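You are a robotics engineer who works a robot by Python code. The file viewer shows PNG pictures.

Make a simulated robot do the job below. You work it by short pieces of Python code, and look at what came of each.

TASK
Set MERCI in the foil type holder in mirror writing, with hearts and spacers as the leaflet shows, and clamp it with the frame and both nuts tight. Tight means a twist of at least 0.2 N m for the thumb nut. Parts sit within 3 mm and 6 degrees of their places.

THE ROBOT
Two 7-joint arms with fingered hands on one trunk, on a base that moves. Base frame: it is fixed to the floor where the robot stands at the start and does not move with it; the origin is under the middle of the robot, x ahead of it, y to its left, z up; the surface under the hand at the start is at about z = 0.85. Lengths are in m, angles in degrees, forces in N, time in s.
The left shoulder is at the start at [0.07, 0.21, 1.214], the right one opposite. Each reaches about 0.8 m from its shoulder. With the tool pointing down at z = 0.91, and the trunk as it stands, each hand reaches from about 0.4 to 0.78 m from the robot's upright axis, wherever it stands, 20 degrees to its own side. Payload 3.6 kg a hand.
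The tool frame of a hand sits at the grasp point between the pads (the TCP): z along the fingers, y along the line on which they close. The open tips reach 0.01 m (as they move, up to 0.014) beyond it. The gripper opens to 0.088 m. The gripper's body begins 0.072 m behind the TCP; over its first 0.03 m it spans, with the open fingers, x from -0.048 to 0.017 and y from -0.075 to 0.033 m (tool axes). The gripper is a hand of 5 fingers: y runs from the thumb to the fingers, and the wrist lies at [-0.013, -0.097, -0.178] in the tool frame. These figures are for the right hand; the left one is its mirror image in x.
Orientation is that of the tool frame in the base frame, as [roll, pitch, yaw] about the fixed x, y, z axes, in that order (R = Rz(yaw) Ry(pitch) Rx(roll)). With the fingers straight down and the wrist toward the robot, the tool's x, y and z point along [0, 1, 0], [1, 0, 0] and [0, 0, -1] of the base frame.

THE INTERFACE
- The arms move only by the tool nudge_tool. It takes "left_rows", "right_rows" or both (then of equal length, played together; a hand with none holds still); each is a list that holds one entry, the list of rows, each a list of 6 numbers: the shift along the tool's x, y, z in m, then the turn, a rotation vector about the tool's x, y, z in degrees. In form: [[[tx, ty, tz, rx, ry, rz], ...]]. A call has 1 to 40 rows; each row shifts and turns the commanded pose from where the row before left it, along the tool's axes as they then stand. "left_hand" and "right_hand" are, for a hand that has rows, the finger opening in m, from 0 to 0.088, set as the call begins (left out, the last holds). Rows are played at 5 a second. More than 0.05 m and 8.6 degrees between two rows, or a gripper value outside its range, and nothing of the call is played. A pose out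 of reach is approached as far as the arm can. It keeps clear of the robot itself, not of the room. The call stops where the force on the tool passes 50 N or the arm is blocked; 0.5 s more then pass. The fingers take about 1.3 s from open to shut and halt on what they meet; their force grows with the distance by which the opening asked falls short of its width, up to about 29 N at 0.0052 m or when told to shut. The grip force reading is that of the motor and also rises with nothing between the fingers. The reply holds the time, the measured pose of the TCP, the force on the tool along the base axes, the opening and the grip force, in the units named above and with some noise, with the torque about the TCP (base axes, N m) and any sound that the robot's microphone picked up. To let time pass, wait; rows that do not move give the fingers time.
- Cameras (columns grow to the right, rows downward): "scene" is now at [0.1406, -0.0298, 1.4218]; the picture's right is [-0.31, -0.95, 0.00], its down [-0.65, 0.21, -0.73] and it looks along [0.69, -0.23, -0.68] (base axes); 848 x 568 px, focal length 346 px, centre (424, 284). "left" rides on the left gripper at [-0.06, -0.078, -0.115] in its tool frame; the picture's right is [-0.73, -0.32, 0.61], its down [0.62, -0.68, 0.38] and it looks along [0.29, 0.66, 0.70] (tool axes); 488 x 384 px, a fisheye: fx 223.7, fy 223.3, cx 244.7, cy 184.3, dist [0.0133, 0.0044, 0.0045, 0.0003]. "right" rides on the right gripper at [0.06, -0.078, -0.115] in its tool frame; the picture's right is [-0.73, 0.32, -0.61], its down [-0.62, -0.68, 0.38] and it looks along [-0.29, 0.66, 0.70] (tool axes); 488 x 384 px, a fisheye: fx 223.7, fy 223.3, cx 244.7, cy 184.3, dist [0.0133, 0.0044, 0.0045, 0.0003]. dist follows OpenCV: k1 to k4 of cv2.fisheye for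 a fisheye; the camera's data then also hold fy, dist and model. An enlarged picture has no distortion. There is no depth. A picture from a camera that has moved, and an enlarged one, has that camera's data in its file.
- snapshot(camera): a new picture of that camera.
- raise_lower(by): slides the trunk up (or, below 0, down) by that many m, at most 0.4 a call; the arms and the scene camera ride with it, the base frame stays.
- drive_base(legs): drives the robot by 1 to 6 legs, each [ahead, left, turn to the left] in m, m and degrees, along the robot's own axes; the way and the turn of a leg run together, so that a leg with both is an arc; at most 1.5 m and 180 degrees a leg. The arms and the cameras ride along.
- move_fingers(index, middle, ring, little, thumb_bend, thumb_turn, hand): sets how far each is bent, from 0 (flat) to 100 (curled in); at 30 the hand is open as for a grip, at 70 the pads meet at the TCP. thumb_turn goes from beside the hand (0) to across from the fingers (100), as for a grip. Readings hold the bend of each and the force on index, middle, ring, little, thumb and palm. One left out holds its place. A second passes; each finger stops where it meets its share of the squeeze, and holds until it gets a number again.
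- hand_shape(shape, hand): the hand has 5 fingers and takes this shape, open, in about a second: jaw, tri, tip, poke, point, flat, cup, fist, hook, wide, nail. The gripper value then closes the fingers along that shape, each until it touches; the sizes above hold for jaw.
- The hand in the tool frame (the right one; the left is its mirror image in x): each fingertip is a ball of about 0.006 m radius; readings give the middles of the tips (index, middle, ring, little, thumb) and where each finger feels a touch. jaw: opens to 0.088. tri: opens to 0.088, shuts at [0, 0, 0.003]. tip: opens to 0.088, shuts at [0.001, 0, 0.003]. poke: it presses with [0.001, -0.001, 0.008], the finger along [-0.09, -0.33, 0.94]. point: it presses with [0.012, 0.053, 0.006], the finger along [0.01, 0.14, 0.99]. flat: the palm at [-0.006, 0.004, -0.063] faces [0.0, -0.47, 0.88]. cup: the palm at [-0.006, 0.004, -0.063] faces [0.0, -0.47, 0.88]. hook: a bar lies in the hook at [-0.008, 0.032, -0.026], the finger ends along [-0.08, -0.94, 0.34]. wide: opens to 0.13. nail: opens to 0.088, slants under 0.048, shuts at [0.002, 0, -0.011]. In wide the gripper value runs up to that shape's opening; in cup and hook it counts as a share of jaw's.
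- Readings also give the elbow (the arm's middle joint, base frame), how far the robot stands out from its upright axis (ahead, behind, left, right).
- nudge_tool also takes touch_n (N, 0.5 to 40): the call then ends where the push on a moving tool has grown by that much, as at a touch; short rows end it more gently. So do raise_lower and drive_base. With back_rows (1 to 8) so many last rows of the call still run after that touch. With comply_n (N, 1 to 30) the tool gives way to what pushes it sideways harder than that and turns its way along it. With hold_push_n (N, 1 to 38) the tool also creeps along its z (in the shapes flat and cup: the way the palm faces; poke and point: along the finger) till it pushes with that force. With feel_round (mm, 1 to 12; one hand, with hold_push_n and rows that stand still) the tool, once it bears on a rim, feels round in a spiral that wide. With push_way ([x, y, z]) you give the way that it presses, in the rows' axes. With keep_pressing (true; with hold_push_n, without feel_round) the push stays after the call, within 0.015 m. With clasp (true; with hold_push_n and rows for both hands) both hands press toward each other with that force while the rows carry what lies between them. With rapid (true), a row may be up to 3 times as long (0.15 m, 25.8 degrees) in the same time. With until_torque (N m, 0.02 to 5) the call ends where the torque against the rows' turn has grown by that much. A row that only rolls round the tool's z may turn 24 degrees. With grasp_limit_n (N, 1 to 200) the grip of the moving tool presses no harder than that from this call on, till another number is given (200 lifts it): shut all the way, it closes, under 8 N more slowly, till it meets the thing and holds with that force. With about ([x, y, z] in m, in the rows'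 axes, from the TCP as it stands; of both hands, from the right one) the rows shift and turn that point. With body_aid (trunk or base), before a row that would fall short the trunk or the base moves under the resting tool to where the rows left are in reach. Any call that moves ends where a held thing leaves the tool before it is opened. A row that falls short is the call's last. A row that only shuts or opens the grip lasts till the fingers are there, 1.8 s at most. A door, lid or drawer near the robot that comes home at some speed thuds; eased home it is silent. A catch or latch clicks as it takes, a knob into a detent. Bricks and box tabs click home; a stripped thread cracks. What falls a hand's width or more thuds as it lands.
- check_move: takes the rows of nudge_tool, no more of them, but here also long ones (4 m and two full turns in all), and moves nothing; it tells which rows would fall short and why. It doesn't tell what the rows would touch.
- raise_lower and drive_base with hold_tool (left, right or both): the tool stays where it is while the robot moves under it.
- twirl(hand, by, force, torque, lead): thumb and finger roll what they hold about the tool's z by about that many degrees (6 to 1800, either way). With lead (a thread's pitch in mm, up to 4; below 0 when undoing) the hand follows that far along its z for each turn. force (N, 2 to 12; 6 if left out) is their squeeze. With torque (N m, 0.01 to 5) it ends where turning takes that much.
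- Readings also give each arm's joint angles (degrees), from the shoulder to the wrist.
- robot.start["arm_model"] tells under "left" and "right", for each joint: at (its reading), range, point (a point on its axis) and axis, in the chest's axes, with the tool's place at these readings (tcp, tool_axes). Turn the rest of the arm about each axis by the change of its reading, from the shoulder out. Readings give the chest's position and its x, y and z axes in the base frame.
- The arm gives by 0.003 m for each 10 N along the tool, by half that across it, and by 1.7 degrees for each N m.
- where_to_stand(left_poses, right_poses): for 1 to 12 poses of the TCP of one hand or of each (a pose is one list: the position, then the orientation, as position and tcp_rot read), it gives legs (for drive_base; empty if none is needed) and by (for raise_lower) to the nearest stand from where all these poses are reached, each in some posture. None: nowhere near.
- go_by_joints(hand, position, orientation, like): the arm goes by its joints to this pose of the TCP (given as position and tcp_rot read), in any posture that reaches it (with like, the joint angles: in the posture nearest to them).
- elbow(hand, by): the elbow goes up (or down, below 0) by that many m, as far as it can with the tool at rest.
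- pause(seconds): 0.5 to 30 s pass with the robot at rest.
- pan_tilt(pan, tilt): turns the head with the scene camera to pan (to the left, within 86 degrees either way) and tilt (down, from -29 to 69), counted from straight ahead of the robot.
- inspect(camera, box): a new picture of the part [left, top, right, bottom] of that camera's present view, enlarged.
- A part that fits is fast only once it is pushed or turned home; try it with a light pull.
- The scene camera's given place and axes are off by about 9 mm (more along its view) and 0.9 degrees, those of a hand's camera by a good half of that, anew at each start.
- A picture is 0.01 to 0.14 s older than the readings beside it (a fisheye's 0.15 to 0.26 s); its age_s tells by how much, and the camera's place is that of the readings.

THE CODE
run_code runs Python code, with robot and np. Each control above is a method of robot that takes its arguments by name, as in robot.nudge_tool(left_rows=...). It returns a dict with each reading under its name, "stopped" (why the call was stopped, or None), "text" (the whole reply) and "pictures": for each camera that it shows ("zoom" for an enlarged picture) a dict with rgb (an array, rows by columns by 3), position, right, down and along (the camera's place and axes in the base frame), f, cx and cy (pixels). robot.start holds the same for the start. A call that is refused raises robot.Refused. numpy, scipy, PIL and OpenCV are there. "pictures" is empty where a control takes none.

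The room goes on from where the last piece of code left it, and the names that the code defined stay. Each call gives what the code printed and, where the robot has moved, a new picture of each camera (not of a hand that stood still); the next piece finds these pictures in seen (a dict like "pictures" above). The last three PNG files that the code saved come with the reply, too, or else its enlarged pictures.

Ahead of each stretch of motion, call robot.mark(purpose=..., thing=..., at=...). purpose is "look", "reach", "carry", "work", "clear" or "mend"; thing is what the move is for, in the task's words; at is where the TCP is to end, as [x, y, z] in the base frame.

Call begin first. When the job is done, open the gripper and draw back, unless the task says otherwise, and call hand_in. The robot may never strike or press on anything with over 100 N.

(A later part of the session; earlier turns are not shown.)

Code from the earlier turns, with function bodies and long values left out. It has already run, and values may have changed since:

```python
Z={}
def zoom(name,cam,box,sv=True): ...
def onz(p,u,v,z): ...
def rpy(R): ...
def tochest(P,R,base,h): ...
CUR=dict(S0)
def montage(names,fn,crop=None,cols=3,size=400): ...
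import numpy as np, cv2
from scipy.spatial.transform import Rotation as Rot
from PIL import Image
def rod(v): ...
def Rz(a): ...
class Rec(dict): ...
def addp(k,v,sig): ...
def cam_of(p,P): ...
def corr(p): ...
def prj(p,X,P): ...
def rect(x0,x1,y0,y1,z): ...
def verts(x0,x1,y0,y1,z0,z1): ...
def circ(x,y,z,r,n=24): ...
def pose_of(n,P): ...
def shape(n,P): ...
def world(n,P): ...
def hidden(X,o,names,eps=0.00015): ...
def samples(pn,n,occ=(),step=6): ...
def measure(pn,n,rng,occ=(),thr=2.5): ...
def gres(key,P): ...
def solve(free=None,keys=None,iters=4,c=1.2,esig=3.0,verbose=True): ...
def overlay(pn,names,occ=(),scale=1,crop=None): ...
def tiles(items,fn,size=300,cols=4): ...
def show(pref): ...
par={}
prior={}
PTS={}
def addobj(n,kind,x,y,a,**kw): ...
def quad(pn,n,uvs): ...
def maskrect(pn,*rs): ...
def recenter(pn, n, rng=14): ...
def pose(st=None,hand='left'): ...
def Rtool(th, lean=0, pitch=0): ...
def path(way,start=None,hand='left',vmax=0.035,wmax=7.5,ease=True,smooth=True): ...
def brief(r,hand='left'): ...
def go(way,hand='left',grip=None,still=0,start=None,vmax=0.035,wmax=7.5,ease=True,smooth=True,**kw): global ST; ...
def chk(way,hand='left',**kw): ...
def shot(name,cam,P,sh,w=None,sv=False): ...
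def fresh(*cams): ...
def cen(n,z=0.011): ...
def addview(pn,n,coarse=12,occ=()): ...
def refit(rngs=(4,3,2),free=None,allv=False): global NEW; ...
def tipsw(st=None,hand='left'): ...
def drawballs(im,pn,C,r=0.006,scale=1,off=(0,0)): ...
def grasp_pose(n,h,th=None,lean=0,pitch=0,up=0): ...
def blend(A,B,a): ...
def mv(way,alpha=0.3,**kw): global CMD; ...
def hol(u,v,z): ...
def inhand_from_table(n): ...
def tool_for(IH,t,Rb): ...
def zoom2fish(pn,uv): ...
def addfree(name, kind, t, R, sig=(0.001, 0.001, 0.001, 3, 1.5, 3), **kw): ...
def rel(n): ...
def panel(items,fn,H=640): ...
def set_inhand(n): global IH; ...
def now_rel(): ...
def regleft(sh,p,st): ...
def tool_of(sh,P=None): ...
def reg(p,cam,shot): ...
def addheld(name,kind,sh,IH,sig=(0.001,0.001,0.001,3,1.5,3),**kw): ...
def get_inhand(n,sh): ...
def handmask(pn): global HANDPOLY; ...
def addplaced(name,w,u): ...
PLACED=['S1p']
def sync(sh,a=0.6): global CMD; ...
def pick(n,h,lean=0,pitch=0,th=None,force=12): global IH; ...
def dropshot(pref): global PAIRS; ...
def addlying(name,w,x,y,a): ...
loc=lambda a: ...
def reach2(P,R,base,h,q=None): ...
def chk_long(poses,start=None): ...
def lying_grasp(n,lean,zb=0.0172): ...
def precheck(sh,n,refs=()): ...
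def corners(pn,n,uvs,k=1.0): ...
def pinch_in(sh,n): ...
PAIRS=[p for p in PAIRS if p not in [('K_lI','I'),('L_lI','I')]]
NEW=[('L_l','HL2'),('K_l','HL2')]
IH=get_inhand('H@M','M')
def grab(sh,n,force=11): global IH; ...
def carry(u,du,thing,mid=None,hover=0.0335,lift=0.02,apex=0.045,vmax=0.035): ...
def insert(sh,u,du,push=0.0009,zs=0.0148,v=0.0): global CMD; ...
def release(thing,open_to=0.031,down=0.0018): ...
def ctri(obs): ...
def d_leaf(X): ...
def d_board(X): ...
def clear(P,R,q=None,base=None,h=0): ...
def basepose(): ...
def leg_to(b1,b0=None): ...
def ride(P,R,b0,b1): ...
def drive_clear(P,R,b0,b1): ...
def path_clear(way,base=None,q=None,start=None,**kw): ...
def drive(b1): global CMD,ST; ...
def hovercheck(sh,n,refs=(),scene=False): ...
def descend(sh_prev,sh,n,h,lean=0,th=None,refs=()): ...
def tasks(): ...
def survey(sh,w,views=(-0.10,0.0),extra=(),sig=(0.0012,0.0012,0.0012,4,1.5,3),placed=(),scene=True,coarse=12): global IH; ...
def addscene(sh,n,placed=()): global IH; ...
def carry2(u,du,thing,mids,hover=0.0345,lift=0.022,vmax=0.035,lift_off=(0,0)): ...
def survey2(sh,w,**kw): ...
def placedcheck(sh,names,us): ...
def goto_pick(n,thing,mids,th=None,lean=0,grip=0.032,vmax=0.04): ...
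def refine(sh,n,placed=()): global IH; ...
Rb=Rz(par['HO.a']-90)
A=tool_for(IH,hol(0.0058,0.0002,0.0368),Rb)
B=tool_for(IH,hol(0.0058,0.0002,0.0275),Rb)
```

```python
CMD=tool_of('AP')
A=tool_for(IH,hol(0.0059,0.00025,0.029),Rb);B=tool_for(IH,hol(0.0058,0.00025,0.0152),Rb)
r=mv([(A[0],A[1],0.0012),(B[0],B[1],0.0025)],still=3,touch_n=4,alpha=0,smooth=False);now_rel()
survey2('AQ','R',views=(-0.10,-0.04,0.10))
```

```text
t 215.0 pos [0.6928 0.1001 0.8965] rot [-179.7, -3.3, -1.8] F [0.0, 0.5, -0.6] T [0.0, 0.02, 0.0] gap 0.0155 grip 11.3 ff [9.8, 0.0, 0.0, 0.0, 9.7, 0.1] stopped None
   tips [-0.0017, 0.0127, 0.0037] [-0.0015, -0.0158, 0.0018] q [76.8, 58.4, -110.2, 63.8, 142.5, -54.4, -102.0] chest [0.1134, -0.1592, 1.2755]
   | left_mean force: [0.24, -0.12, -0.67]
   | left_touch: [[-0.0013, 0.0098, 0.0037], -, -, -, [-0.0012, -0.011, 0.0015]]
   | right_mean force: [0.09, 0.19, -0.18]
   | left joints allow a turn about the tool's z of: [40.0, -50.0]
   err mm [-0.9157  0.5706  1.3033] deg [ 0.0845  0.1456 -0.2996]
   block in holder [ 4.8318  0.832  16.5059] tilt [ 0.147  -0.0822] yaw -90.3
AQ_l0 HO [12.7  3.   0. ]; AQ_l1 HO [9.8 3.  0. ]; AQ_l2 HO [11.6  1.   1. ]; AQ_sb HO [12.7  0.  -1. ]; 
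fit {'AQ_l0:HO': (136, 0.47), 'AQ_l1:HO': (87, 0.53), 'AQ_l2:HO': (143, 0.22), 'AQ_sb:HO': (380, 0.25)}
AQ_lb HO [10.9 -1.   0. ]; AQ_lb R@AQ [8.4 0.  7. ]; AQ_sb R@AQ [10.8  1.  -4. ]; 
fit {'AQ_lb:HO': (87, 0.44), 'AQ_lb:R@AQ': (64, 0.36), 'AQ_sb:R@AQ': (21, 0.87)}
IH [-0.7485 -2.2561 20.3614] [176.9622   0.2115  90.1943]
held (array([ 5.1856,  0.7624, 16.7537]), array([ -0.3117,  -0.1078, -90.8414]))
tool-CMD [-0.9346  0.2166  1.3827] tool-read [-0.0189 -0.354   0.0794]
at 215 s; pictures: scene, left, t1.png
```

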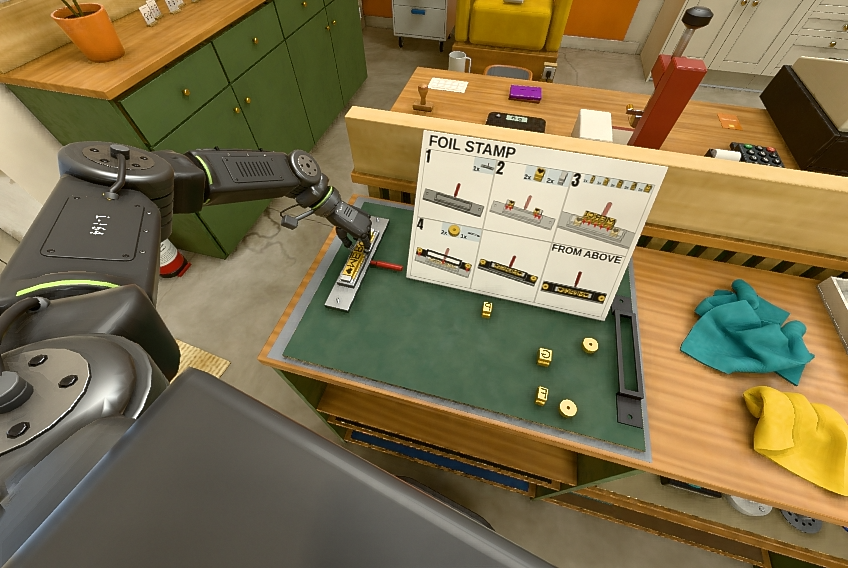

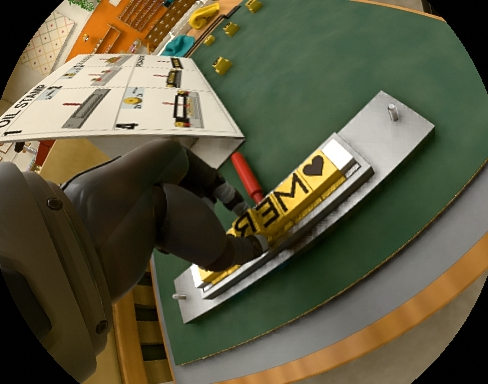

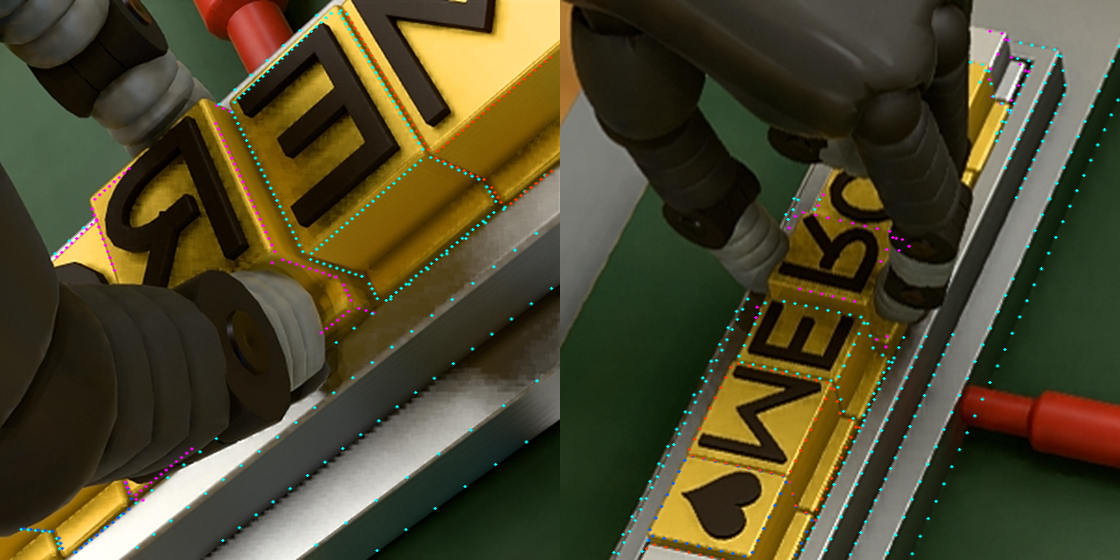

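```python
r=mv([(CMD[0]+[0.0004,-0.0003,-0.0018],None,0.001)],touch_n=2.5,alpha=0)
robot.mark(purpose="clear", thing="letter R", at=list(CMD[0]+[0,0,0.025]))
r=mv([],grip=0.032,still=1)
sync('AQ',0.3);addplaced('Rp','R',0.0056);PLACED.append('Rp')
P0=CMD[0].copy();robot.mark(purpose="reach", thing="frame", at=[par['FR.x'],par['FR.y'],0.875])
r=mv([(P0+[0,0,0.022],None,0.012),(np.array([0.64,0.06,0.95]),Rtool(-91)),(np.array([0.575,-0.02,0.96]),Rtool(-91))])
r=robot.hand_shape(shape="tri",hand="left");ST=r;brief(r);print(r['left_fingertips'])
fresh('scene','left')
shot('AR_p0','scene',hol(0.0,0,0.025),'AR');
Image.fromarray(Z['AR_p0']['rgb']).save('t1.png')
```

```text
t 215.8 pos [0.6921 0.1    0.896 ] rot [-179.8, -3.3, -1.8] F [-0.6, -0.5, -1.3] T [0.02, -0.02, -0.01] gap 0.0155 grip 11.1 ff [9.9, 0.0, 0.0, 0.1, 9.6, 0.0] stopped None
   tips [-0.0017, 0.0127, 0.0037] [-0.0015, -0.0158, 0.0018] q [76.5, 58.3, -110.1, 63.5, 142.6, -54.4, -102.3] chest [0.1134, -0.1592, 1.2755]
   | left_touch: [[-0.0014, 0.0102, 0.0029], -, -, -, [-0.0009, -0.0106, 0.002]]
   | left joints allow a turn about the tool's z of: [40.0, -50.0]
   err mm [-2.0157  0.7706  2.6033] deg [-0.0153  0.1485 -0.3055]
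t 217.4 pos [0.6921 0.0999 0.8961] rot [-179.7, -3.3, -1.8] F [-0.2, -0.3, -0.2] T [-0.02, 0.02, -0.02] gap 0.0308 grip 0.0 ff [0.0, 0.0, 0.0, 0.0, 0.0, 0.0] stopped None
   tips [-0.0002, 0.0221, 0.0039] [0.0007, -0.0232, 0.0031] q [76.5, 58.3, -110.1, 63.5, 142.6, -54.4, -102.3] chest [0.1133, -0.1593, 1.2755]
   | left_mean force: [0.19, -0.14, -0.35]
   | right_mean force: [0.01, -0.03, -0.1]
   | left joints allow a turn about the tool's z of: [40.0, -50.0]
   err mm [-2.0157  0.6706  2.7033] deg [ 0.0845  0.1456 -0.2996]
t 219.6 pos [ 0.5734 -0.0199  0.9593] rot [-179.9, 0.0, -1.1] F [0.4, -1.3, -0.3] T [0.0, 0.02, -0.03] gap 0.0308 grip 0.0 ff [0.0, 0.1, 0.0, 0.0, 0.1, 0.0] stopped None
   tips [-0.0002, 0.0221, 0.0039] [0.0007, -0.0232, 0.0031] q [93.9, 68.0, -121.0, 109.9, 116.3, -37.7, -59.0] chest [0.1136, -0.1605, 1.2767]
   | left joints allow a turn about the tool's z of: [150.0, -20.0]
   err mm [-1.6  0.1 -0.7] deg [ 0.1    -0.0018 -0.1   ]
t 220.5 pos [ 0.5733 -0.02    0.9593] rot [180.0, 0.0, -1.1] F [-0.3, 0.2, 0.9] T [0.01, -0.01, 0.02] gap 0.0794 grip 0.0 ff [0.0, 0.0, 0.0, 0.0, 0.0, 0.0] stopped None
   tips [-0.0069, 0.0486, 0.0017] [-0.0002, -0.0506, 0.0007] q [93.8, 68.0, -120.9, 109.8, 116.5, -37.7, -59.2] chest [0.1136, -0.1604, 1.2767]
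[[-0.0069, 0.0486, 0.0017], [0.0087, 0.0458, 0.0024], [0.0206, -0.0066, -0.0469], [0.0305, -0.0067, -0.0522], [-0.0002, -0.0506, 0.0007]]
at 223 s; pictures: scene, left, t1.png
```

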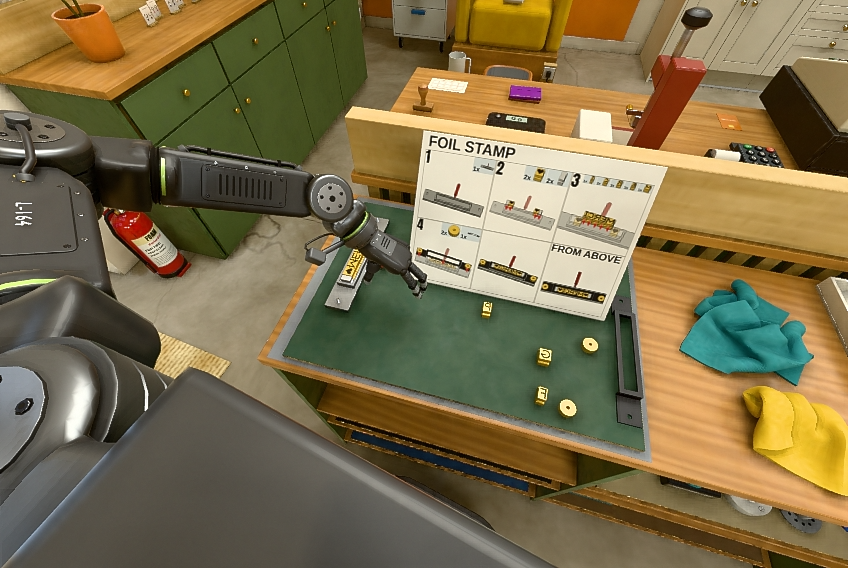

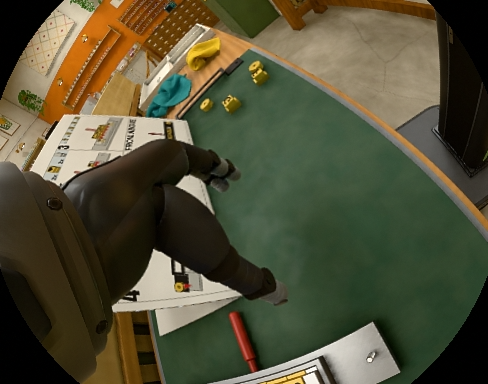

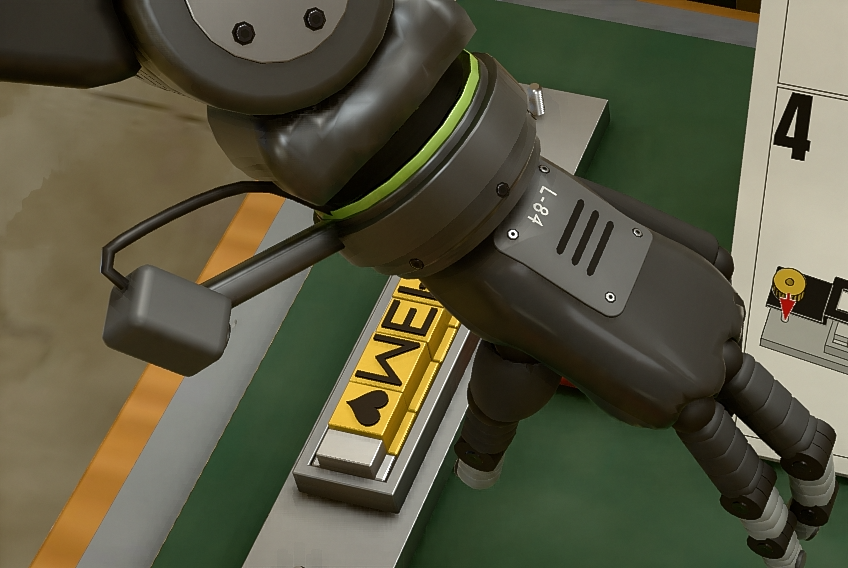

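```python
TIPF=np.array([0.0006,-0.0005,0.003])
def frame_grasp(h=0.0123):
    R=Rtool(par['FR.a']-90);return cen('FR',h)-R@TIPF,R
Pg,Rg=frame_grasp();print(Pg)
way=[(np.array([0.57,-0.25,0.955]),Rg),(Pg+[-0.003,0.03,0.045],Rg),(Pg+[0,0,0.024],Rg,0.02)]
rows=path_clear(way,vmax=0.04);t=robot.check_move(left_rows=[rows])['text'];print(t[:500]);assert t.startswith('every')
chk_long([(w[0],w[1]) for w in way]+[(Pg,Rg)])
r=mv(way,grip=0.049,still=3,vmax=0.04);print(r['left_fingertips'])
fresh('left','scene')
def fr(u,v,z,n='FR'):
    t,R=pose_of(n,par);return t+R@np.array([u,v,z])
for a,u in (('n',-0.11),('m',-0.03),('f',0.11)): shot('AS_l'+a,'left',fr(u,0,0.01),'AS');handmask('AS_l'+a)
panel([('AS_l'+a,['FR'],None) for a in 'nmf'],'t1.png',H=440)
```

```text
[ 0.5936 -0.4686  0.8748]
rows 14 min leaflet/board/mat [ 64 259  53] ik err 0 q end [  71.  -18. -106.   31.  116.  -39.  -44.]
every row is in reach
left fingertips at the last pose, as now bent (base frame): [[0.586, -0.518, 0.896], [0.601, -0.518, 0.895], [0.615, -0.463, 0.945], [0.625, -0.462, 0.95], [0.595, -0.418, 0.897]]
left hand would fall short: row 4 (row 4: the arm would meet the robot's body; short by 0.006 m and 0.0 degrees; the last pose is in reach with the trunk moved by -0.05 m; with body_aid the robot looks for a place from which the rows are in reach)

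t 229.8 pos [ 0.5917 -0.4675  0.8981] rot [-179.9, -0.1, -1.1] F [0.1, -0.8, -0.8] T [-0.01, 0.0, -0.02] gap 0.0499 grip 0.0 ff [0.1, 0.1, 0.1, 0.1, 0.0, 0.1] stopped None
   tips [-0.0072, 0.0308, 0.0029] [-0.0001, -0.0325, 0.0023] q [69.7, -15.7, -99.0, 34.8, 104.9, -40.5, -39.9] chest [0.1144, -0.1621, 1.2765]
   | left_mean force: [0.21, -0.22, -0.08]
   | right_mean force: [-0.13, -0.13, -0.19]
   | left joints allow a turn about the tool's z of: [0.0, 0.0]
   err mm [-1.8538  1.1193 -0.6679] deg [ 0.0981 -0.1019 -0.0242]
[[-0.0072, 0.0308, 0.0029], [0.0085, 0.031, 0.0028], [0.0206, -0.0066, -0.0469], [0.0305, -0.0067, -0.0522], [-0.0001, -0.0325, 0.0023]]
at 230 s; pictures: scene, left, t1.png
```

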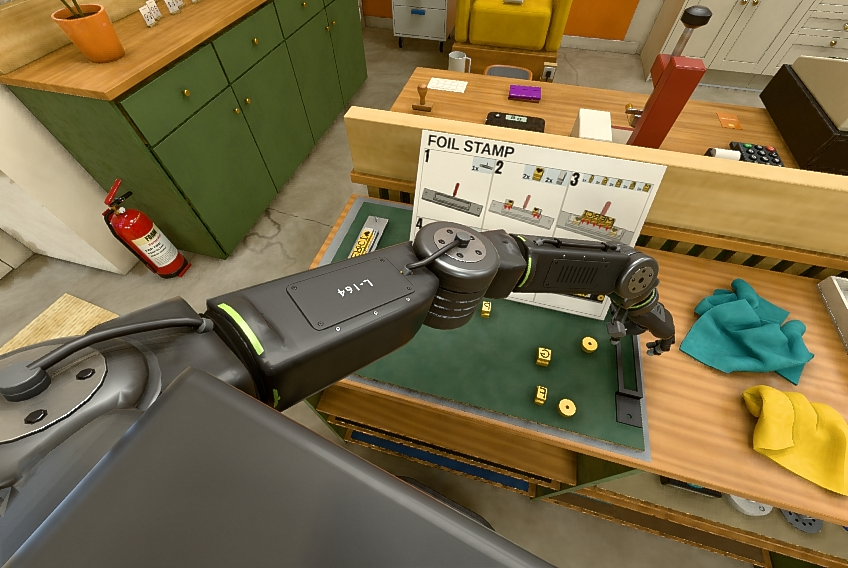

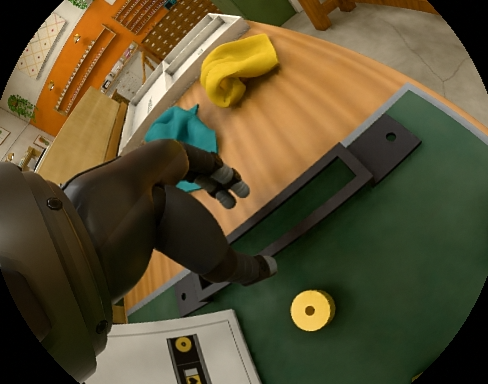

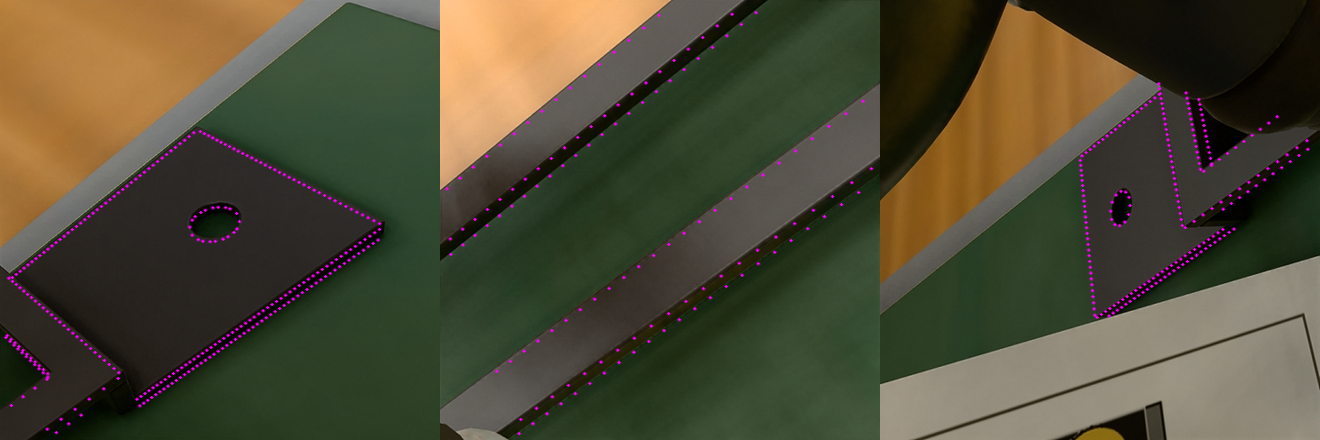

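```python
def thumbmask(pn,grow=0.0):
    z=Z[pn];H,W=z['rgb'].shape[:2];P,R=tool_of(z['shot'][:-5]);t=np.array(ST['left_fingertips']);m=np.zeros((H,W),np.uint8);o,Rc=cam_of(z,par)
    ch=[[(t[4],.0088),(t[4]+[0,-.009,-.009],.0105),(t[4]+[0,-.010,-.03],.013),([0,-.04,-.06],.02)]]
    for i in (0,1): ch.append([(t[i],.0075),(t[i]+[0,.009,-.009],.009),(t[i]+[0,.014,-.026],.010),([t[i][0],.025,-.062],.014)])
    for c in ch:
        for (a,ra),(b,rb) in zip(c[:-1],c[1:]):
            for s in np.linspace(0,1,10):
                X=P+R@(np.array(a)*(1-s)+np.array(b)*s);r=ra*(1-s)+rb*s+grow
                d=(X-o)/np.linalg.norm(X-o);e=np.cross(d,[0.3,0.2,1]);e/=np.linalg.norm(e);g=np.cross(d,e);tt=np.linspace(0,6.28,16);Y=X+r*(np.cos(tt)[:,None]*e+np.sin(tt)[:,None]*g)
                if ((Y-o)@Rc[:,2]).min()>0.01: cv2.fillConvexPoly(m,np.clip(prj(z,Y,par),-5000,5000).round().astype(np.int32),1)
    handmask(pn);z['mask']|=m.astype(bool)
for a in 'nmf': thumbmask('AS_l'+a)
addview('AS_ln','FR',10);addview('AS_lf','FR',10);NEW.append(('AS_lm','FR'));PAIRS.append(('AS_lm','FR'))
shot('AS_lN1','left',cen('N1'),'AS');addview('AS_lN1','N1',12)
refit(rngs=(6,4,3,2),free=lambda a:a.startswith('AS_') or a.startswith('FR.') or a.startswith('f.') or a.startswith('N1.'));show(['FR.','f.','N1'])
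Pg,Rg=frame_grasp();print(Pg,(tool_of('AS')[0]-CMD[0])*1000)
panel([('AS_l'+a,['FR'],None) for a in 'nmf'],'t1.png',H=400)
for dz in (0.02,0.055):
    d=np.array([0,0,dz]);print('trunk',-dz)
    chk_long([(Pg+d,Rg),(Pg+d+[-0.005,-0.002,0.025],Rg),(Pg+d+[-0.06,-0.002,0.065],Rg),(Pg+d+[-0.07,0.06,0.075],Rg),(np.array([0.53,-0.1,0.945])+d,Rg),(np.array([0.56,0.07,0.945])+d,Rg),(hol(0,0,0.06)+d,Rg),(hol(0,0,0.028)+d,Rg)])
```

```text
AS_ln FR [11.9  2.  -4. ]; AS_lf FR [9.6 3.  2. ]; AS_lN1 N1 [14.8  2.  -5. ]; 
fit {'AS_ln:FR': (276, 0.53), 'AS_lf:FR': (21, 0.39), 'AS_lm:FR': (132, 0.27), 'AS_lN1:N1': (146, 0.37)}
f.L=270.91(0.20)  f.W=39.31(0.06)  f.t=3.57(0.11)  f.Lo=175.03(0.21)  f.Li=158.20(0.22)  f.Wi=23.12(0.07)  f.h=16.02(0.08)  f.tb=3.69(0.11)  f.sp=243.32(0.29)  f.rh=4.06(0.10)  N1.x=590.97(0.04)  N1.y=-400.39(0.04)  N1.a=-0.00(0.01)  FR.x=594.11(0.09)  FR.y=-468.12(0.03)  FR.a=-1.07(0.02)
[ 0.5935 -0.4686  0.8748] [ 0.9497  0.684  -0.201 ]
trunk -0.02
every row is in reach

trunk -0.055
every row is in reach
at 230 s; pictures: scene, t1.png
```

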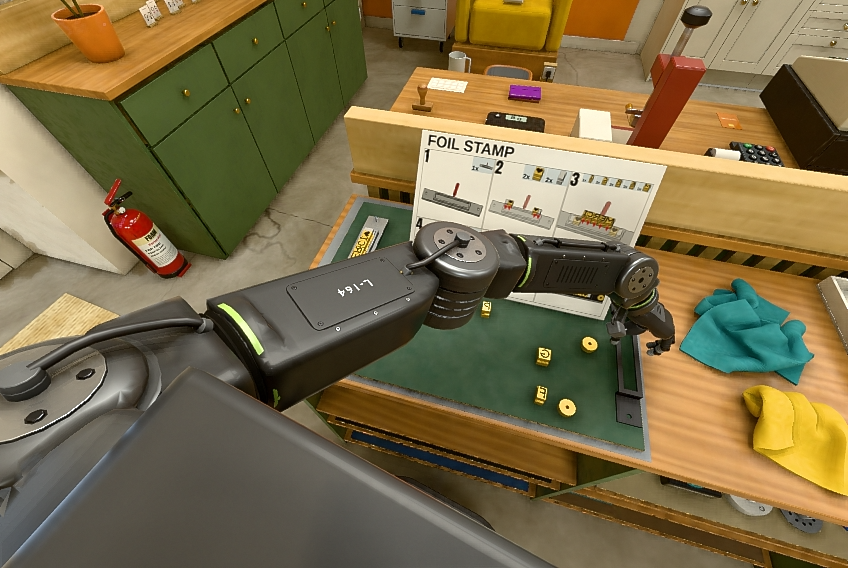

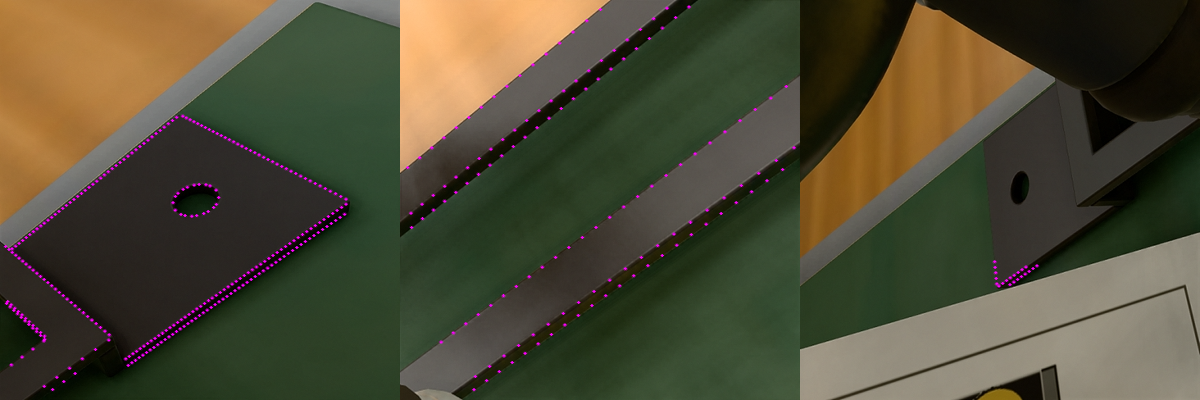

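```python
import inspect as _i
def thumbmask(pn,grow=0.0):
    z=Z[pn];H,W=z['rgb'].shape[:2];P,R=tool_of(z['shot'][:-5]);t=np.array(ST['left_fingertips']);m=np.zeros((H,W),np.uint8);o,Rc=cam_of(z,par)
    ch=[[(t[4],.0085),(t[4]+[0,-.008,-.009],.0098),(t[4]+[0,-.007,-.028],.0105)]]
    for i in (0,1): ch.append([(t[i],.0075),(t[i]+[0,.009,-.009],.009),(t[i]+[0,.012,-.026],.010),([t[i][0],.025,-.062],.012)])
    for c in ch:
        for (a,ra),(b,rb) in zip(c[:-1],c[1:]):
            for s in np.linspace(0,1,10):
                X=P+R@(np.array(a)*(1-s)+np.array(b)*s);r=ra*(1-s)+rb*s+grow
                d=(X-o)/np.linalg.norm(X-o);e=np.cross(d,[0.3,0.2,1]);e/=np.linalg.norm(e);g=np.cross(d,e);tt=np.linspace(0,6.28,16);Y=X+r*(np.cos(tt)[:,None]*e+np.sin(tt)[:,None]*g)
                if ((Y-o)@Rc[:,2]).min()>0.01: cv2.fillConvexPoly(m,np.clip(prj(z,Y,par),-5000,5000).round().astype(np.int32),1)
    handmask(pn);z['mask']|=m.astype(bool)
sync('AS',0.9)
r=robot.raise_lower(by=-0.018,touch_n=5);ST=r;brief(r);assert not r['stopped']
CMD=blend((CMD[0]+[0,0,-0.018],CMD[1]),pose(),0.4)
r=mv([(Pg,Rg,0.002)],touch_n=4,still=3,alpha=0.1)
def framelook(sh,n='FR',us=(-0.11,-0.03,0.11),z=0.01):
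    fresh('left','scene');out=[]
    for a,u in zip('nmf',us): pn=sh+'_l'+a;shot(pn,'left',fr(u,0,z,n),sh);thumbmask(pn);out.append(pn)
    return out
pns=framelook('AT')
addview(pns[0],'FR',12);addview(pns[2],'FR',10);NEW.append((pns[1],'FR'));PAIRS.append((pns[1],'FR'))
shot('AT_lN1','left',cen('N1'),'AT');thumbmask('AT_lN1');addview('AT_lN1','N1',14)
refit(rngs=(6,4,3,2),free=lambda a:a.startswith('AT_'))
P,R=tool_of('AT');t,Rf=pose_of('FR',par);print('tips in frame (u,v,z)',((P+np.array(ST['left_fingertips'])[[0,1,4]]@R.T-t)@Rf*1000).round(1))
panel([(p,['FR'],None) for p in pns],'t1.png',H=400)
```

```text
t 231.8 pos [ 0.593  -0.4675  0.8818] rot [-179.9, 0.0, -1.1] F [-0.4, -0.7, 0.7] T [0.02, 0.02, 0.01] gap 0.0499 grip 0.1 ff [0.0, 0.1, 0.1, 0.0, 0.1, 0.1] stopped None
   tips [-0.0072, 0.0308, 0.0029] [-0.0001, -0.0325, 0.0023] q [69.1, -15.6, -97.4, 34.6, 103.2, -41.0, -39.9] chest [0.1135, -0.1641, 1.2577]
t 233.6 pos [ 0.5936 -0.4682  0.874 ] rot [-179.9, 0.0, -1.1] F [-0.4, 0.4, -0.1] T [-0.01, 0.01, 0.01] gap 0.0499 grip 0.1 ff [0.1, 0.0, 0.1, 0.0, 0.0, 0.0] stopped None
   tips [-0.0072, 0.0308, 0.0029] [-0.0001, -0.0325, 0.0023] q [67.9, -17.1, -96.6, 31.4, 103.6, -41.2, -42.4] chest [0.1136, -0.1641, 1.2577]
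   | left_mean force: [0.01, 0.3, 0.23]
   | right_mean force: [-0.15, 0.14, 0.52]
   | left joints allow a turn about the tool's z of: [0.0, 0.0]
   err mm [ 0.099   0.4078 -0.7679] deg [ 0.1    -0.0019 -0.0272]
AT_ln FR [13.  1. -3.]; AT_lf FR [10.7  4.  -3. ]; AT_lN1 N1 [14.3  2.  -7. ]; 
fit {'AT_ln:FR': (281, 0.45), 'AT_lf:FR': (218, 0.22), 'AT_lm:FR': (108, 0.2), 'AT_lN1:N1': (172, 0.41)}
tips in frame (u,v,z) [[ -7.6 -30.9  12. ]
 [  8.1 -31.2  12.1]
 [ -0.4  32.4  12.8]]
at 234 s; pictures: scene, right, left, t1.png
```

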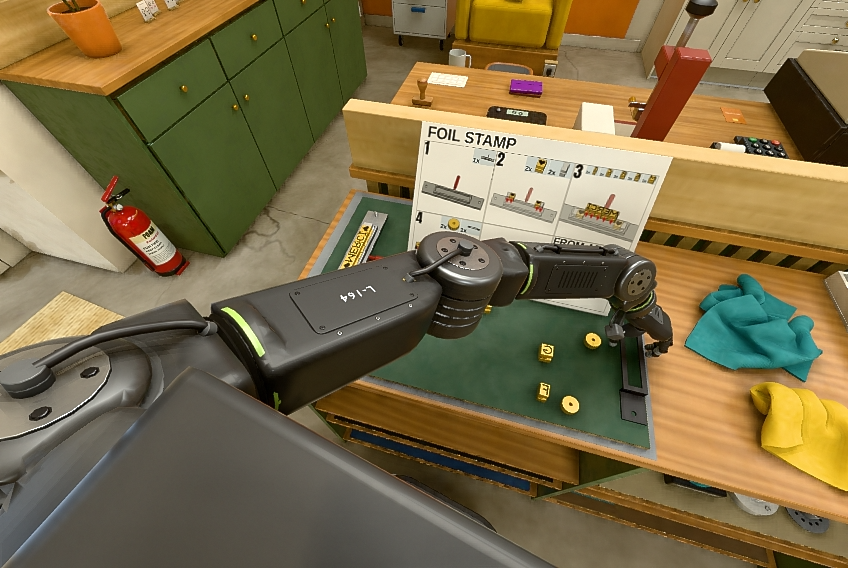

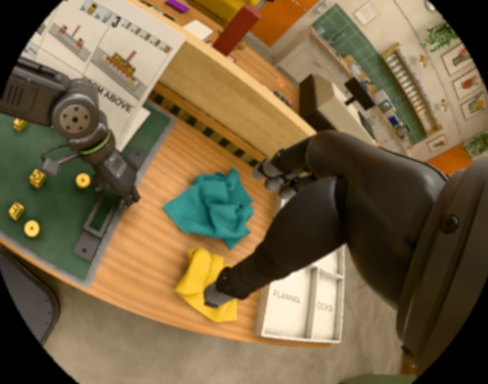

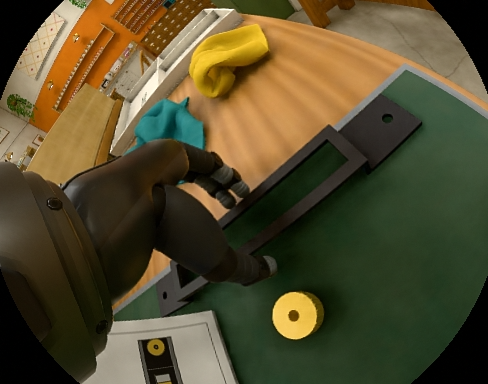

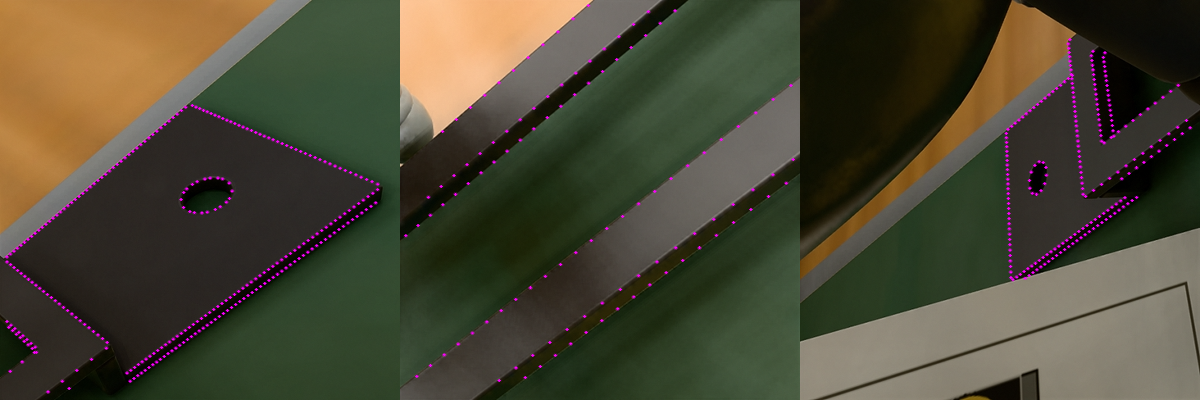

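```python
shot('AT_p0','scene',hol(0.0,0,0.025),'AT')
Image.fromarray(cv2.resize(Z['AT_p0']['rgb'][100:470,280:580],None,fx=2,fy=2,interpolation=cv2.INTER_CUBIC)).save('t2.png')
sync('AT',0.6);IH=get_inhand('FR','AT')
r=mv([],grip=0.0,still=1,grasp_limit_n=14);print(r['left_fingertips']);assert 0.03<r['left_finger_gap']<0.042
robot.mark(purpose="carry", thing="frame", at=list(hol(0,0,0.027)))
P0=CMD[0].copy()
r=mv([(P0+[0,-0.001,0.014],None,0.004)],still=3);assert not r['stopped']
fresh('left');regleft('AU',CUR['left'],ST);addheld('FR@AU','frame','AU',IH,sig=(0.001,0.001,0.001,2,2,1))
pns=framelook('AU','FR@AU')
panel([(p,['FR@AU'],None) for p in pns],'t1.png',H=400)
```

```text
t 235.8 pos [ 0.5937 -0.4685  0.8741] rot [-179.8, 0.0, -1.1] F [-0.5, 0.5, -0.1] T [0.05, -0.04, 0.01] gap 0.0109 grip 13.8 ff [3.9, 3.2, 1.2, 0.0, 8.0, 0.0] stopped None
   tips [-0.006, 0.0047, 0.0012] [0.0004, -0.0073, 0.0007] q [67.9, -17.1, -96.7, 31.4, 103.5, -41.2, -42.3] chest [0.1139, -0.1643, 1.2577]
   | left_mean force: [-0.08, -0.25, -0.03]
   | left_touch: [[-0.0067, 0.019, -0.0357], [0.0081, 0.0045, -0.0016], [0.0224, 0.0201, -0.0271], -, [-0.0014, -0.0039, -0.0027]]
   | right_mean force: [-0.02, -0.03, 0.06]
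   | left joints allow a turn about the tool's z of: [0.0, 0.0]
   err mm [ 0.0466 -0.116  -0.4454] deg [0.1204 0.0534 0.0209]
[[-0.006, 0.0047, 0.0012], [0.0071, 0.007, 0.0008], [0.0211, -0.0052, -0.0543], [0.031, -0.0047, -0.0591], [0.0004, -0.0073, 0.0007]]
Traceback (most recent call last):
  File "code94", line 4, in <module>
    r=mv([],grip=0.0,still=1,grasp_limit_n=14);print(r['left_fingertips']);assert 0.03<r['left_finger_gap']<0.042
                                                                                  ^^^^^^^^^^^^^^^^^^^^^^^^^^^^^^^
AssertionError
at 236 s; pictures: scene, left, t2.png
```

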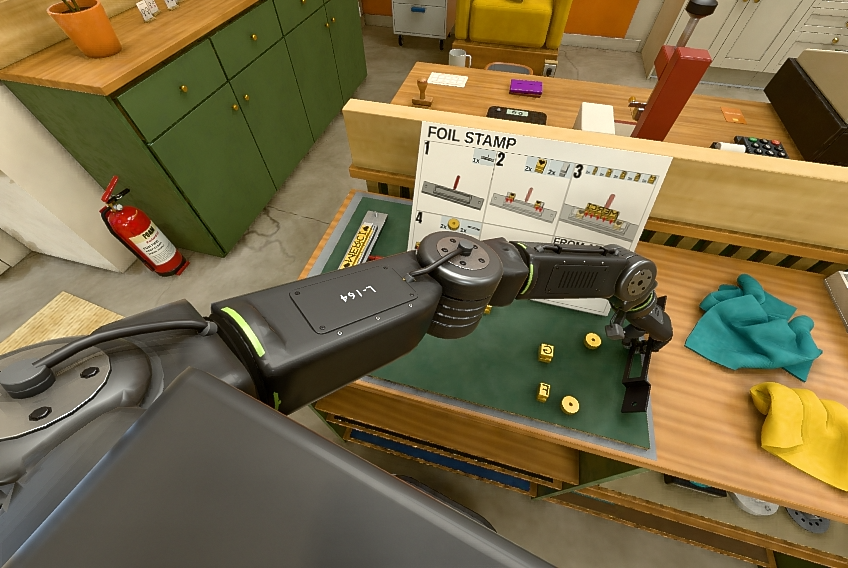

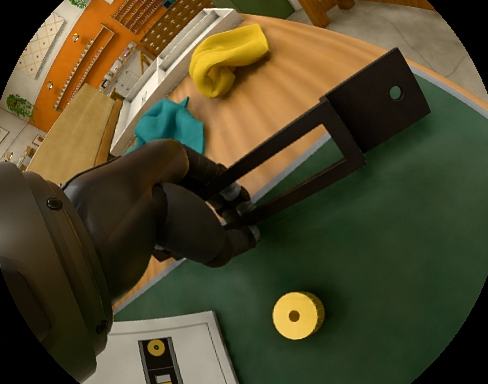

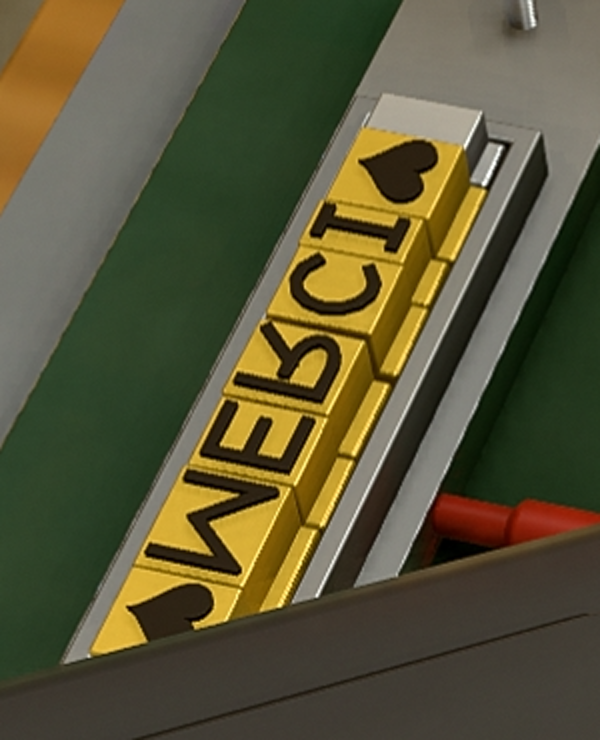

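```python
fresh('left','scene','right')
zoom('AU_a','left',[300,30,445,175],sv=False);reg(Z['AU_a'],'left','AU')
zoom('AU_b','left',[185,150,285,250],sv=False);reg(Z['AU_b'],'left','AU')
zoom('AU_s','scene',[570,290,730,420],sv=False);reg(Z['AU_s'],'scene','AU')
zoom('AU_r','right',[50,140,180,270],sv=False);reg(Z['AU_r'],'right','AU')
def bright(im,g=0.6): return (255*(im/255.)**g).astype(np.uint8)
Image.fromarray(np.hstack([bright(Z[k]['rgb']) for k in ['AU_a','AU_b','AU_r']])).save('t1.png');Image.fromarray(bright(Z['AU_s']['rgb'])).save('t2.png')
```

```text
at 236 s; pictures: t1.png, t2.png
```

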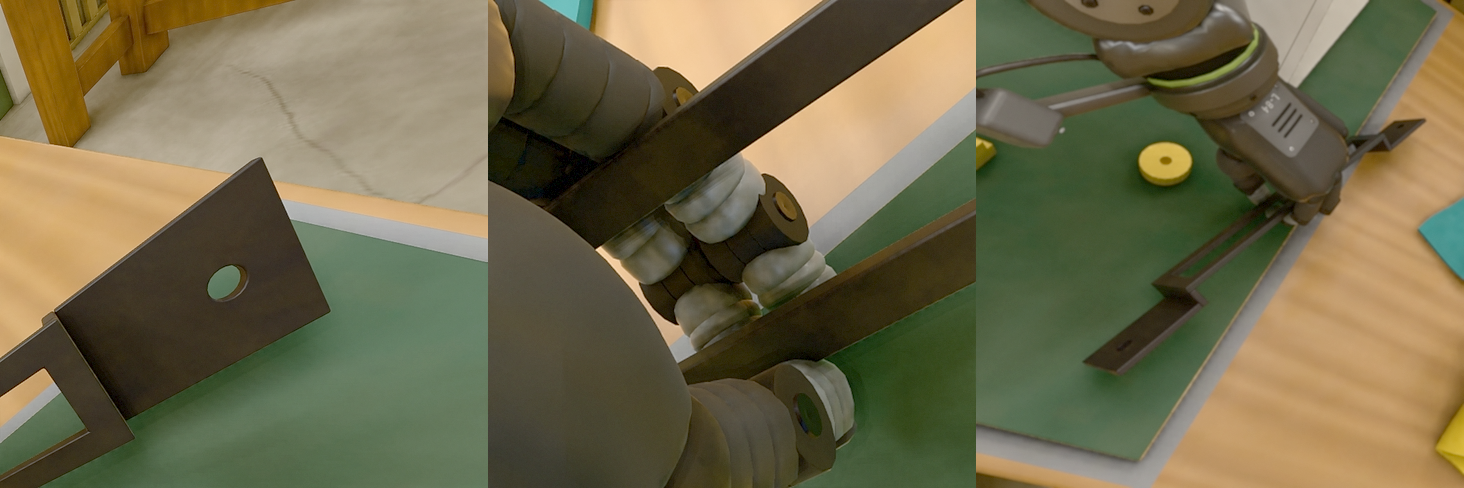

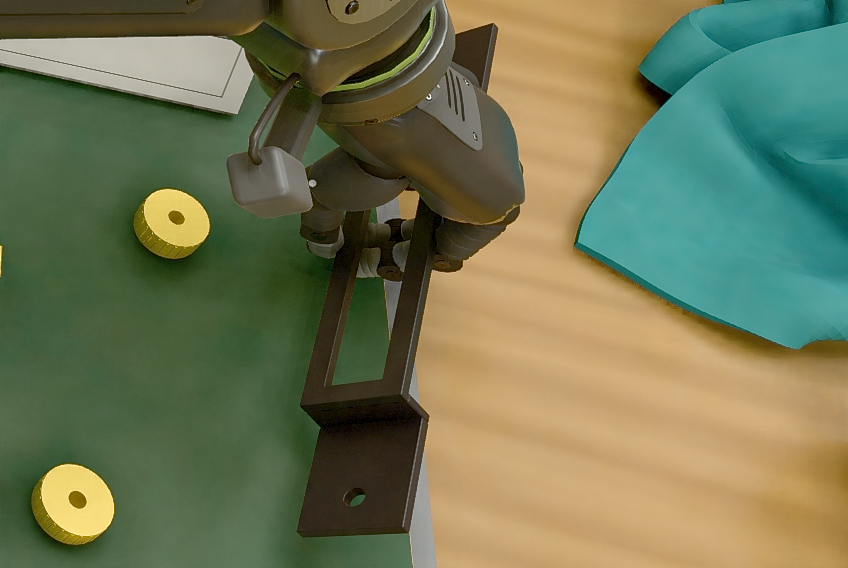

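```python
t0,R0=pose_of('FR',par)
Rr=R0@Rot.from_euler('x',-55,degrees=True).as_matrix()
addfree('FRx','frame',np.array([0.594,-0.463,0.885]),Rr,sig=(0.01,0.01,0.01,20,10,10))
PTS[('AU_a','FRx')]=dict(tnr=(259,158),tnl=(329,312),hn=(228,282),onl=(133,438),onr=(47,322),inr=(45,368),inl=(88,432))
PTS[('AU_s','FRx')]=dict(tnl=(297,533),tnr=(404,531),hn=(354,497),onl=(301,405),onr=(402,396),inl=(326,386),inr=(383,379),tfr=(493,24))
solve(free=lambda a:a.startswith('FRx') or a.startswith('AU_'),iters=8)
NEW=[('AU_a','FRx')];PAIRS.append(NEW[0]);refit(free=lambda a:a.startswith('FRx') or a.startswith('AU_'))
t,Rf=pose_of('FRx',par);print(t,rpy(Rf))
L,W=par['f.L']/2,par['f.W']/2
for nm,p in dict(near_left_low=[-L,W,0],far_left_low=[L,W,0],near_right=[-L,-W,0],far_right=[L,-W,0],rail_left=[0,W,0.014],rail_right=[0,-W,0.014]).items(): print(nm,t+Rf@np.array(p))
panel([('AU_a',['FRx'],None),('AU_s',['FRx'],[224,0,624,568])],'t1.png',H=440)
pc=corr(Z['AU_s']);print('mat right edge',onz(pc,384,285,par['z0']),onz(pc,410,560,par['z0']))
```

```text
n 47460 median|r| 0.293

fit {'AU_a:FRx': (239, 0.46)}
[ 0.5878 -0.4903  0.883 ] [-57.8001   5.912  -17.2464]
near_left_low [ 0.4606 -0.4398  0.8804]
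far_left_low [ 0.7179 -0.5197  0.8525]
near_right [ 0.4577 -0.4608  0.9135]
far_right [ 0.715  -0.5407  0.8856]
rail_left [ 0.5935 -0.4687  0.8739]
rail_right [ 0.5906 -0.4897  0.907 ]
mat right edge [ 0.5865 -0.4915  0.8595] [ 0.47   -0.4886  0.8595]
at 236 s; pictures: t1.png
```

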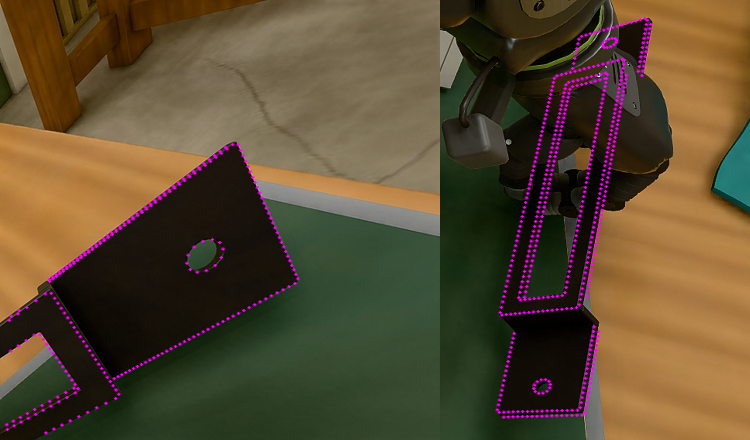

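```python
IH=get_inhand('FRx','AU');CMD=blend(CMD,tool_of('AU'),0.5)
def frame_pts(P,R):
    t=P+R@IH[0];Rf=R@IH[1];return np.array([t+Rf@[a*L,b*W,0] for a in (-1,1) for b in (-1,1)])
AX=60.;ROLL=-50.
Rf2=Rz(AX)@Rot.from_euler('x',ROLL,degrees=True).as_matrix()
edge=np.array([0.55,-0.085,par['z0']])+Rz(AX)@[0,W,0]
t2=edge-Rf2@[0,W,0]
Pt,Rt=tool_for(IH,t2,Rf2);print(Pt,rpy(Rt),'tips above mat',(Pt+np.array(ST['left_fingertips'])@Rt.T)[:,2]-par['z0'])
P0,R0=CMD[0].copy(),CMD[1].copy()
way=[(P0+[0,0,0.03],None,0.008),(P0+[-0.04,0.005,0.06],blend(CMD,(Pt,Rt),0.06)[1],0.02),(np.array([0.515,-0.37,0.945]),blend(CMD,(Pt,Rt),0.3)[1]),(np.array([0.51,-0.20,0.94]),blend(CMD,(Pt,Rt),0.8)[1]),(Pt+[-0.005,-0.01,0.035],Rt),(Pt+[0,0,0.014],Rt,0.008)]
rows=path_clear(way,vmax=0.028,wmax=5);t=robot.check_move(left_rows=[rows])['text'];print(t[:400])
_,PP,RR=path(way,start=CMD,vmax=0.028,wmax=5);FP=np.array([frame_pts(p,r_) for p,r_ in zip(PP,RR)])
print('frame-leaflet',(d_leaf(FP.reshape(-1,3)).reshape(-1,4).min(1)*1000).round(),'lowest',(FP[...,2].min(1)*1000).round())
assert t.startswith('every') and d_leaf(FP.reshape(-1,3)).min()>0.025
robot.mark(purpose="mend", thing="frame", at=list(Pt))
r=mv(way,still=3,vmax=0.028,wmax=5);print(r['left_fingertips'])
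```

```text
[ 0.5238 -0.0699  0.8687] [-173.9015   -7.8352   75.2703] tips above mat [0.0067 0.0087 0.0661 0.0721 0.0093]
rows 27 min leaflet/board/mat [ 56 258  32] ik err 0 q end [  86.   45. -130.  130.   26.  -73.  103.]
every row is in reach
left fingertips at the last pose, as now bent (base frame): [[0.526, -0.077, 0.88], [0.531, -0.065, 0.881], [0.526, -0.057, 0.938], [0.529, -0.049, 0.945], [0.516, -0.069, 0.883]]
frame-leaflet [96. 95. 93. 91. 83. 72. 63. 40. 26. 34. 38. 41. 44. 48. 52. 58. 63. 69. 74. 75. 74. 73. 77. 77. 75. 72. 71.] lowest [856. 863. 871. 880. 891. 905. 913. 918. 921. 923. 924. 925. 925. 925. 926. 926. 926. 926. 926. 922. 914. 905. 897. 890. 883. 876. 873.]
t 242.7 pos [ 0.5219 -0.07    0.8811] rot [-173.6, -7.7, 75.6] F [0.1, -0.5, -2.8] T [0.03, 0.03, -0.02] gap 0.0056 grip 14.2 ff [4.9, 8.0, 3.0, 0.0, 9.1, 0.0] stopped None
   tips [-0.0066, 0.0051, 0.0018] [0.0001, -0.0074, 0.0023] q [85.0, 45.7, -128.2, 130.4, 25.3, -73.5, 101.8] chest [0.113, -0.1602, 1.2572]
   | left_mean force: [-0.02, -0.16, -2.79]
   | left_touch: [[-0.0072, 0.0177, -0.035], [0.0077, 0.0032, -0.0014], [0.0215, 0.019, -0.0273], -, [-0.0012, -0.0049, -0.0033]]
   | right_mean force: [0.16, -0.18, 0.31]
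   | left joints allow a turn about the tool's z of: [50.0, -70.0]
   err mm [-1.9469 -0.0972 -1.5779] deg [-0.0557  0.3231  0.3704]
[[-0.0066, 0.0051, 0.0018], [0.0069, 0.005, 0.0008], [0.0206, -0.0037, -0.0561], [0.031, -0.0047, -0.0591], [0.0001, -0.0074, 0.0023]]
at 243 s; pictures: scene, left
```

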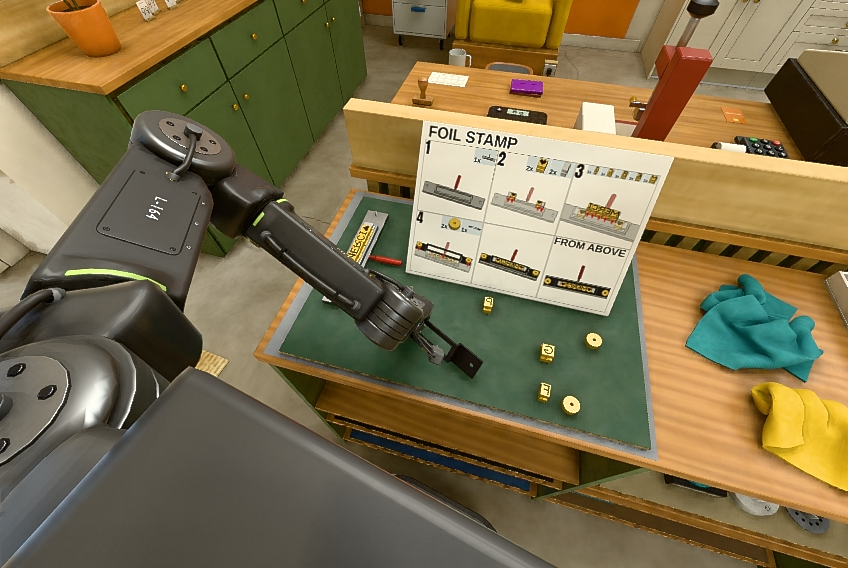

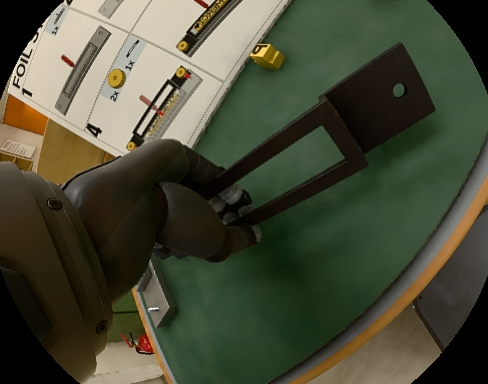

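```python
fresh('left','scene');regleft('AV',CUR['left'],ST);addheld('FR@AV','frame','AV',IH,sig=(0.003,0.003,0.003,5,5,5))
shot('AV_a','left',fr(-0.11,0,0.005,'FR@AV'),'AV',w=130);thumbmask('AV_a');shot('AV_s','scene',fr(-0.11,0,0.005,'FR@AV'),'AV');handmask('AV_s')
addview('AV_a','FR@AV',20);addview('AV_s','FR@AV',14)
refit(rngs=(8,6,4,3,2),free=lambda a:a.startswith('FR@AV') or a.startswith('AV_'))
IH=get_inhand('FR@AV','AV');t,Rf=pose_of('FR@AV',par);print(t,rpy(Rf),(frame_pts(*tool_of('AV'))[:,2]-par['z0'])*1000)
panel([('AV_a',['FR@AV'],None),('AV_s',['FR@AV'],[224,84,624,484])],'t1.png',H=400)
```

```text
AV_a FR@AV [ 7.6  0.  -4. ]; AV_s FR@AV [12.7 -3.   1. ]; 
fit {'AV_a:FR@AV': (248, 0.31), 'AV_s:FR@AV': (205, 0.29)}
[ 0.5407 -0.0817  0.8896] [-51.9615   1.5098  59.7135] [49.2122 18.2601 42.0744 11.1222]
at 243 s; pictures: t1.png
```

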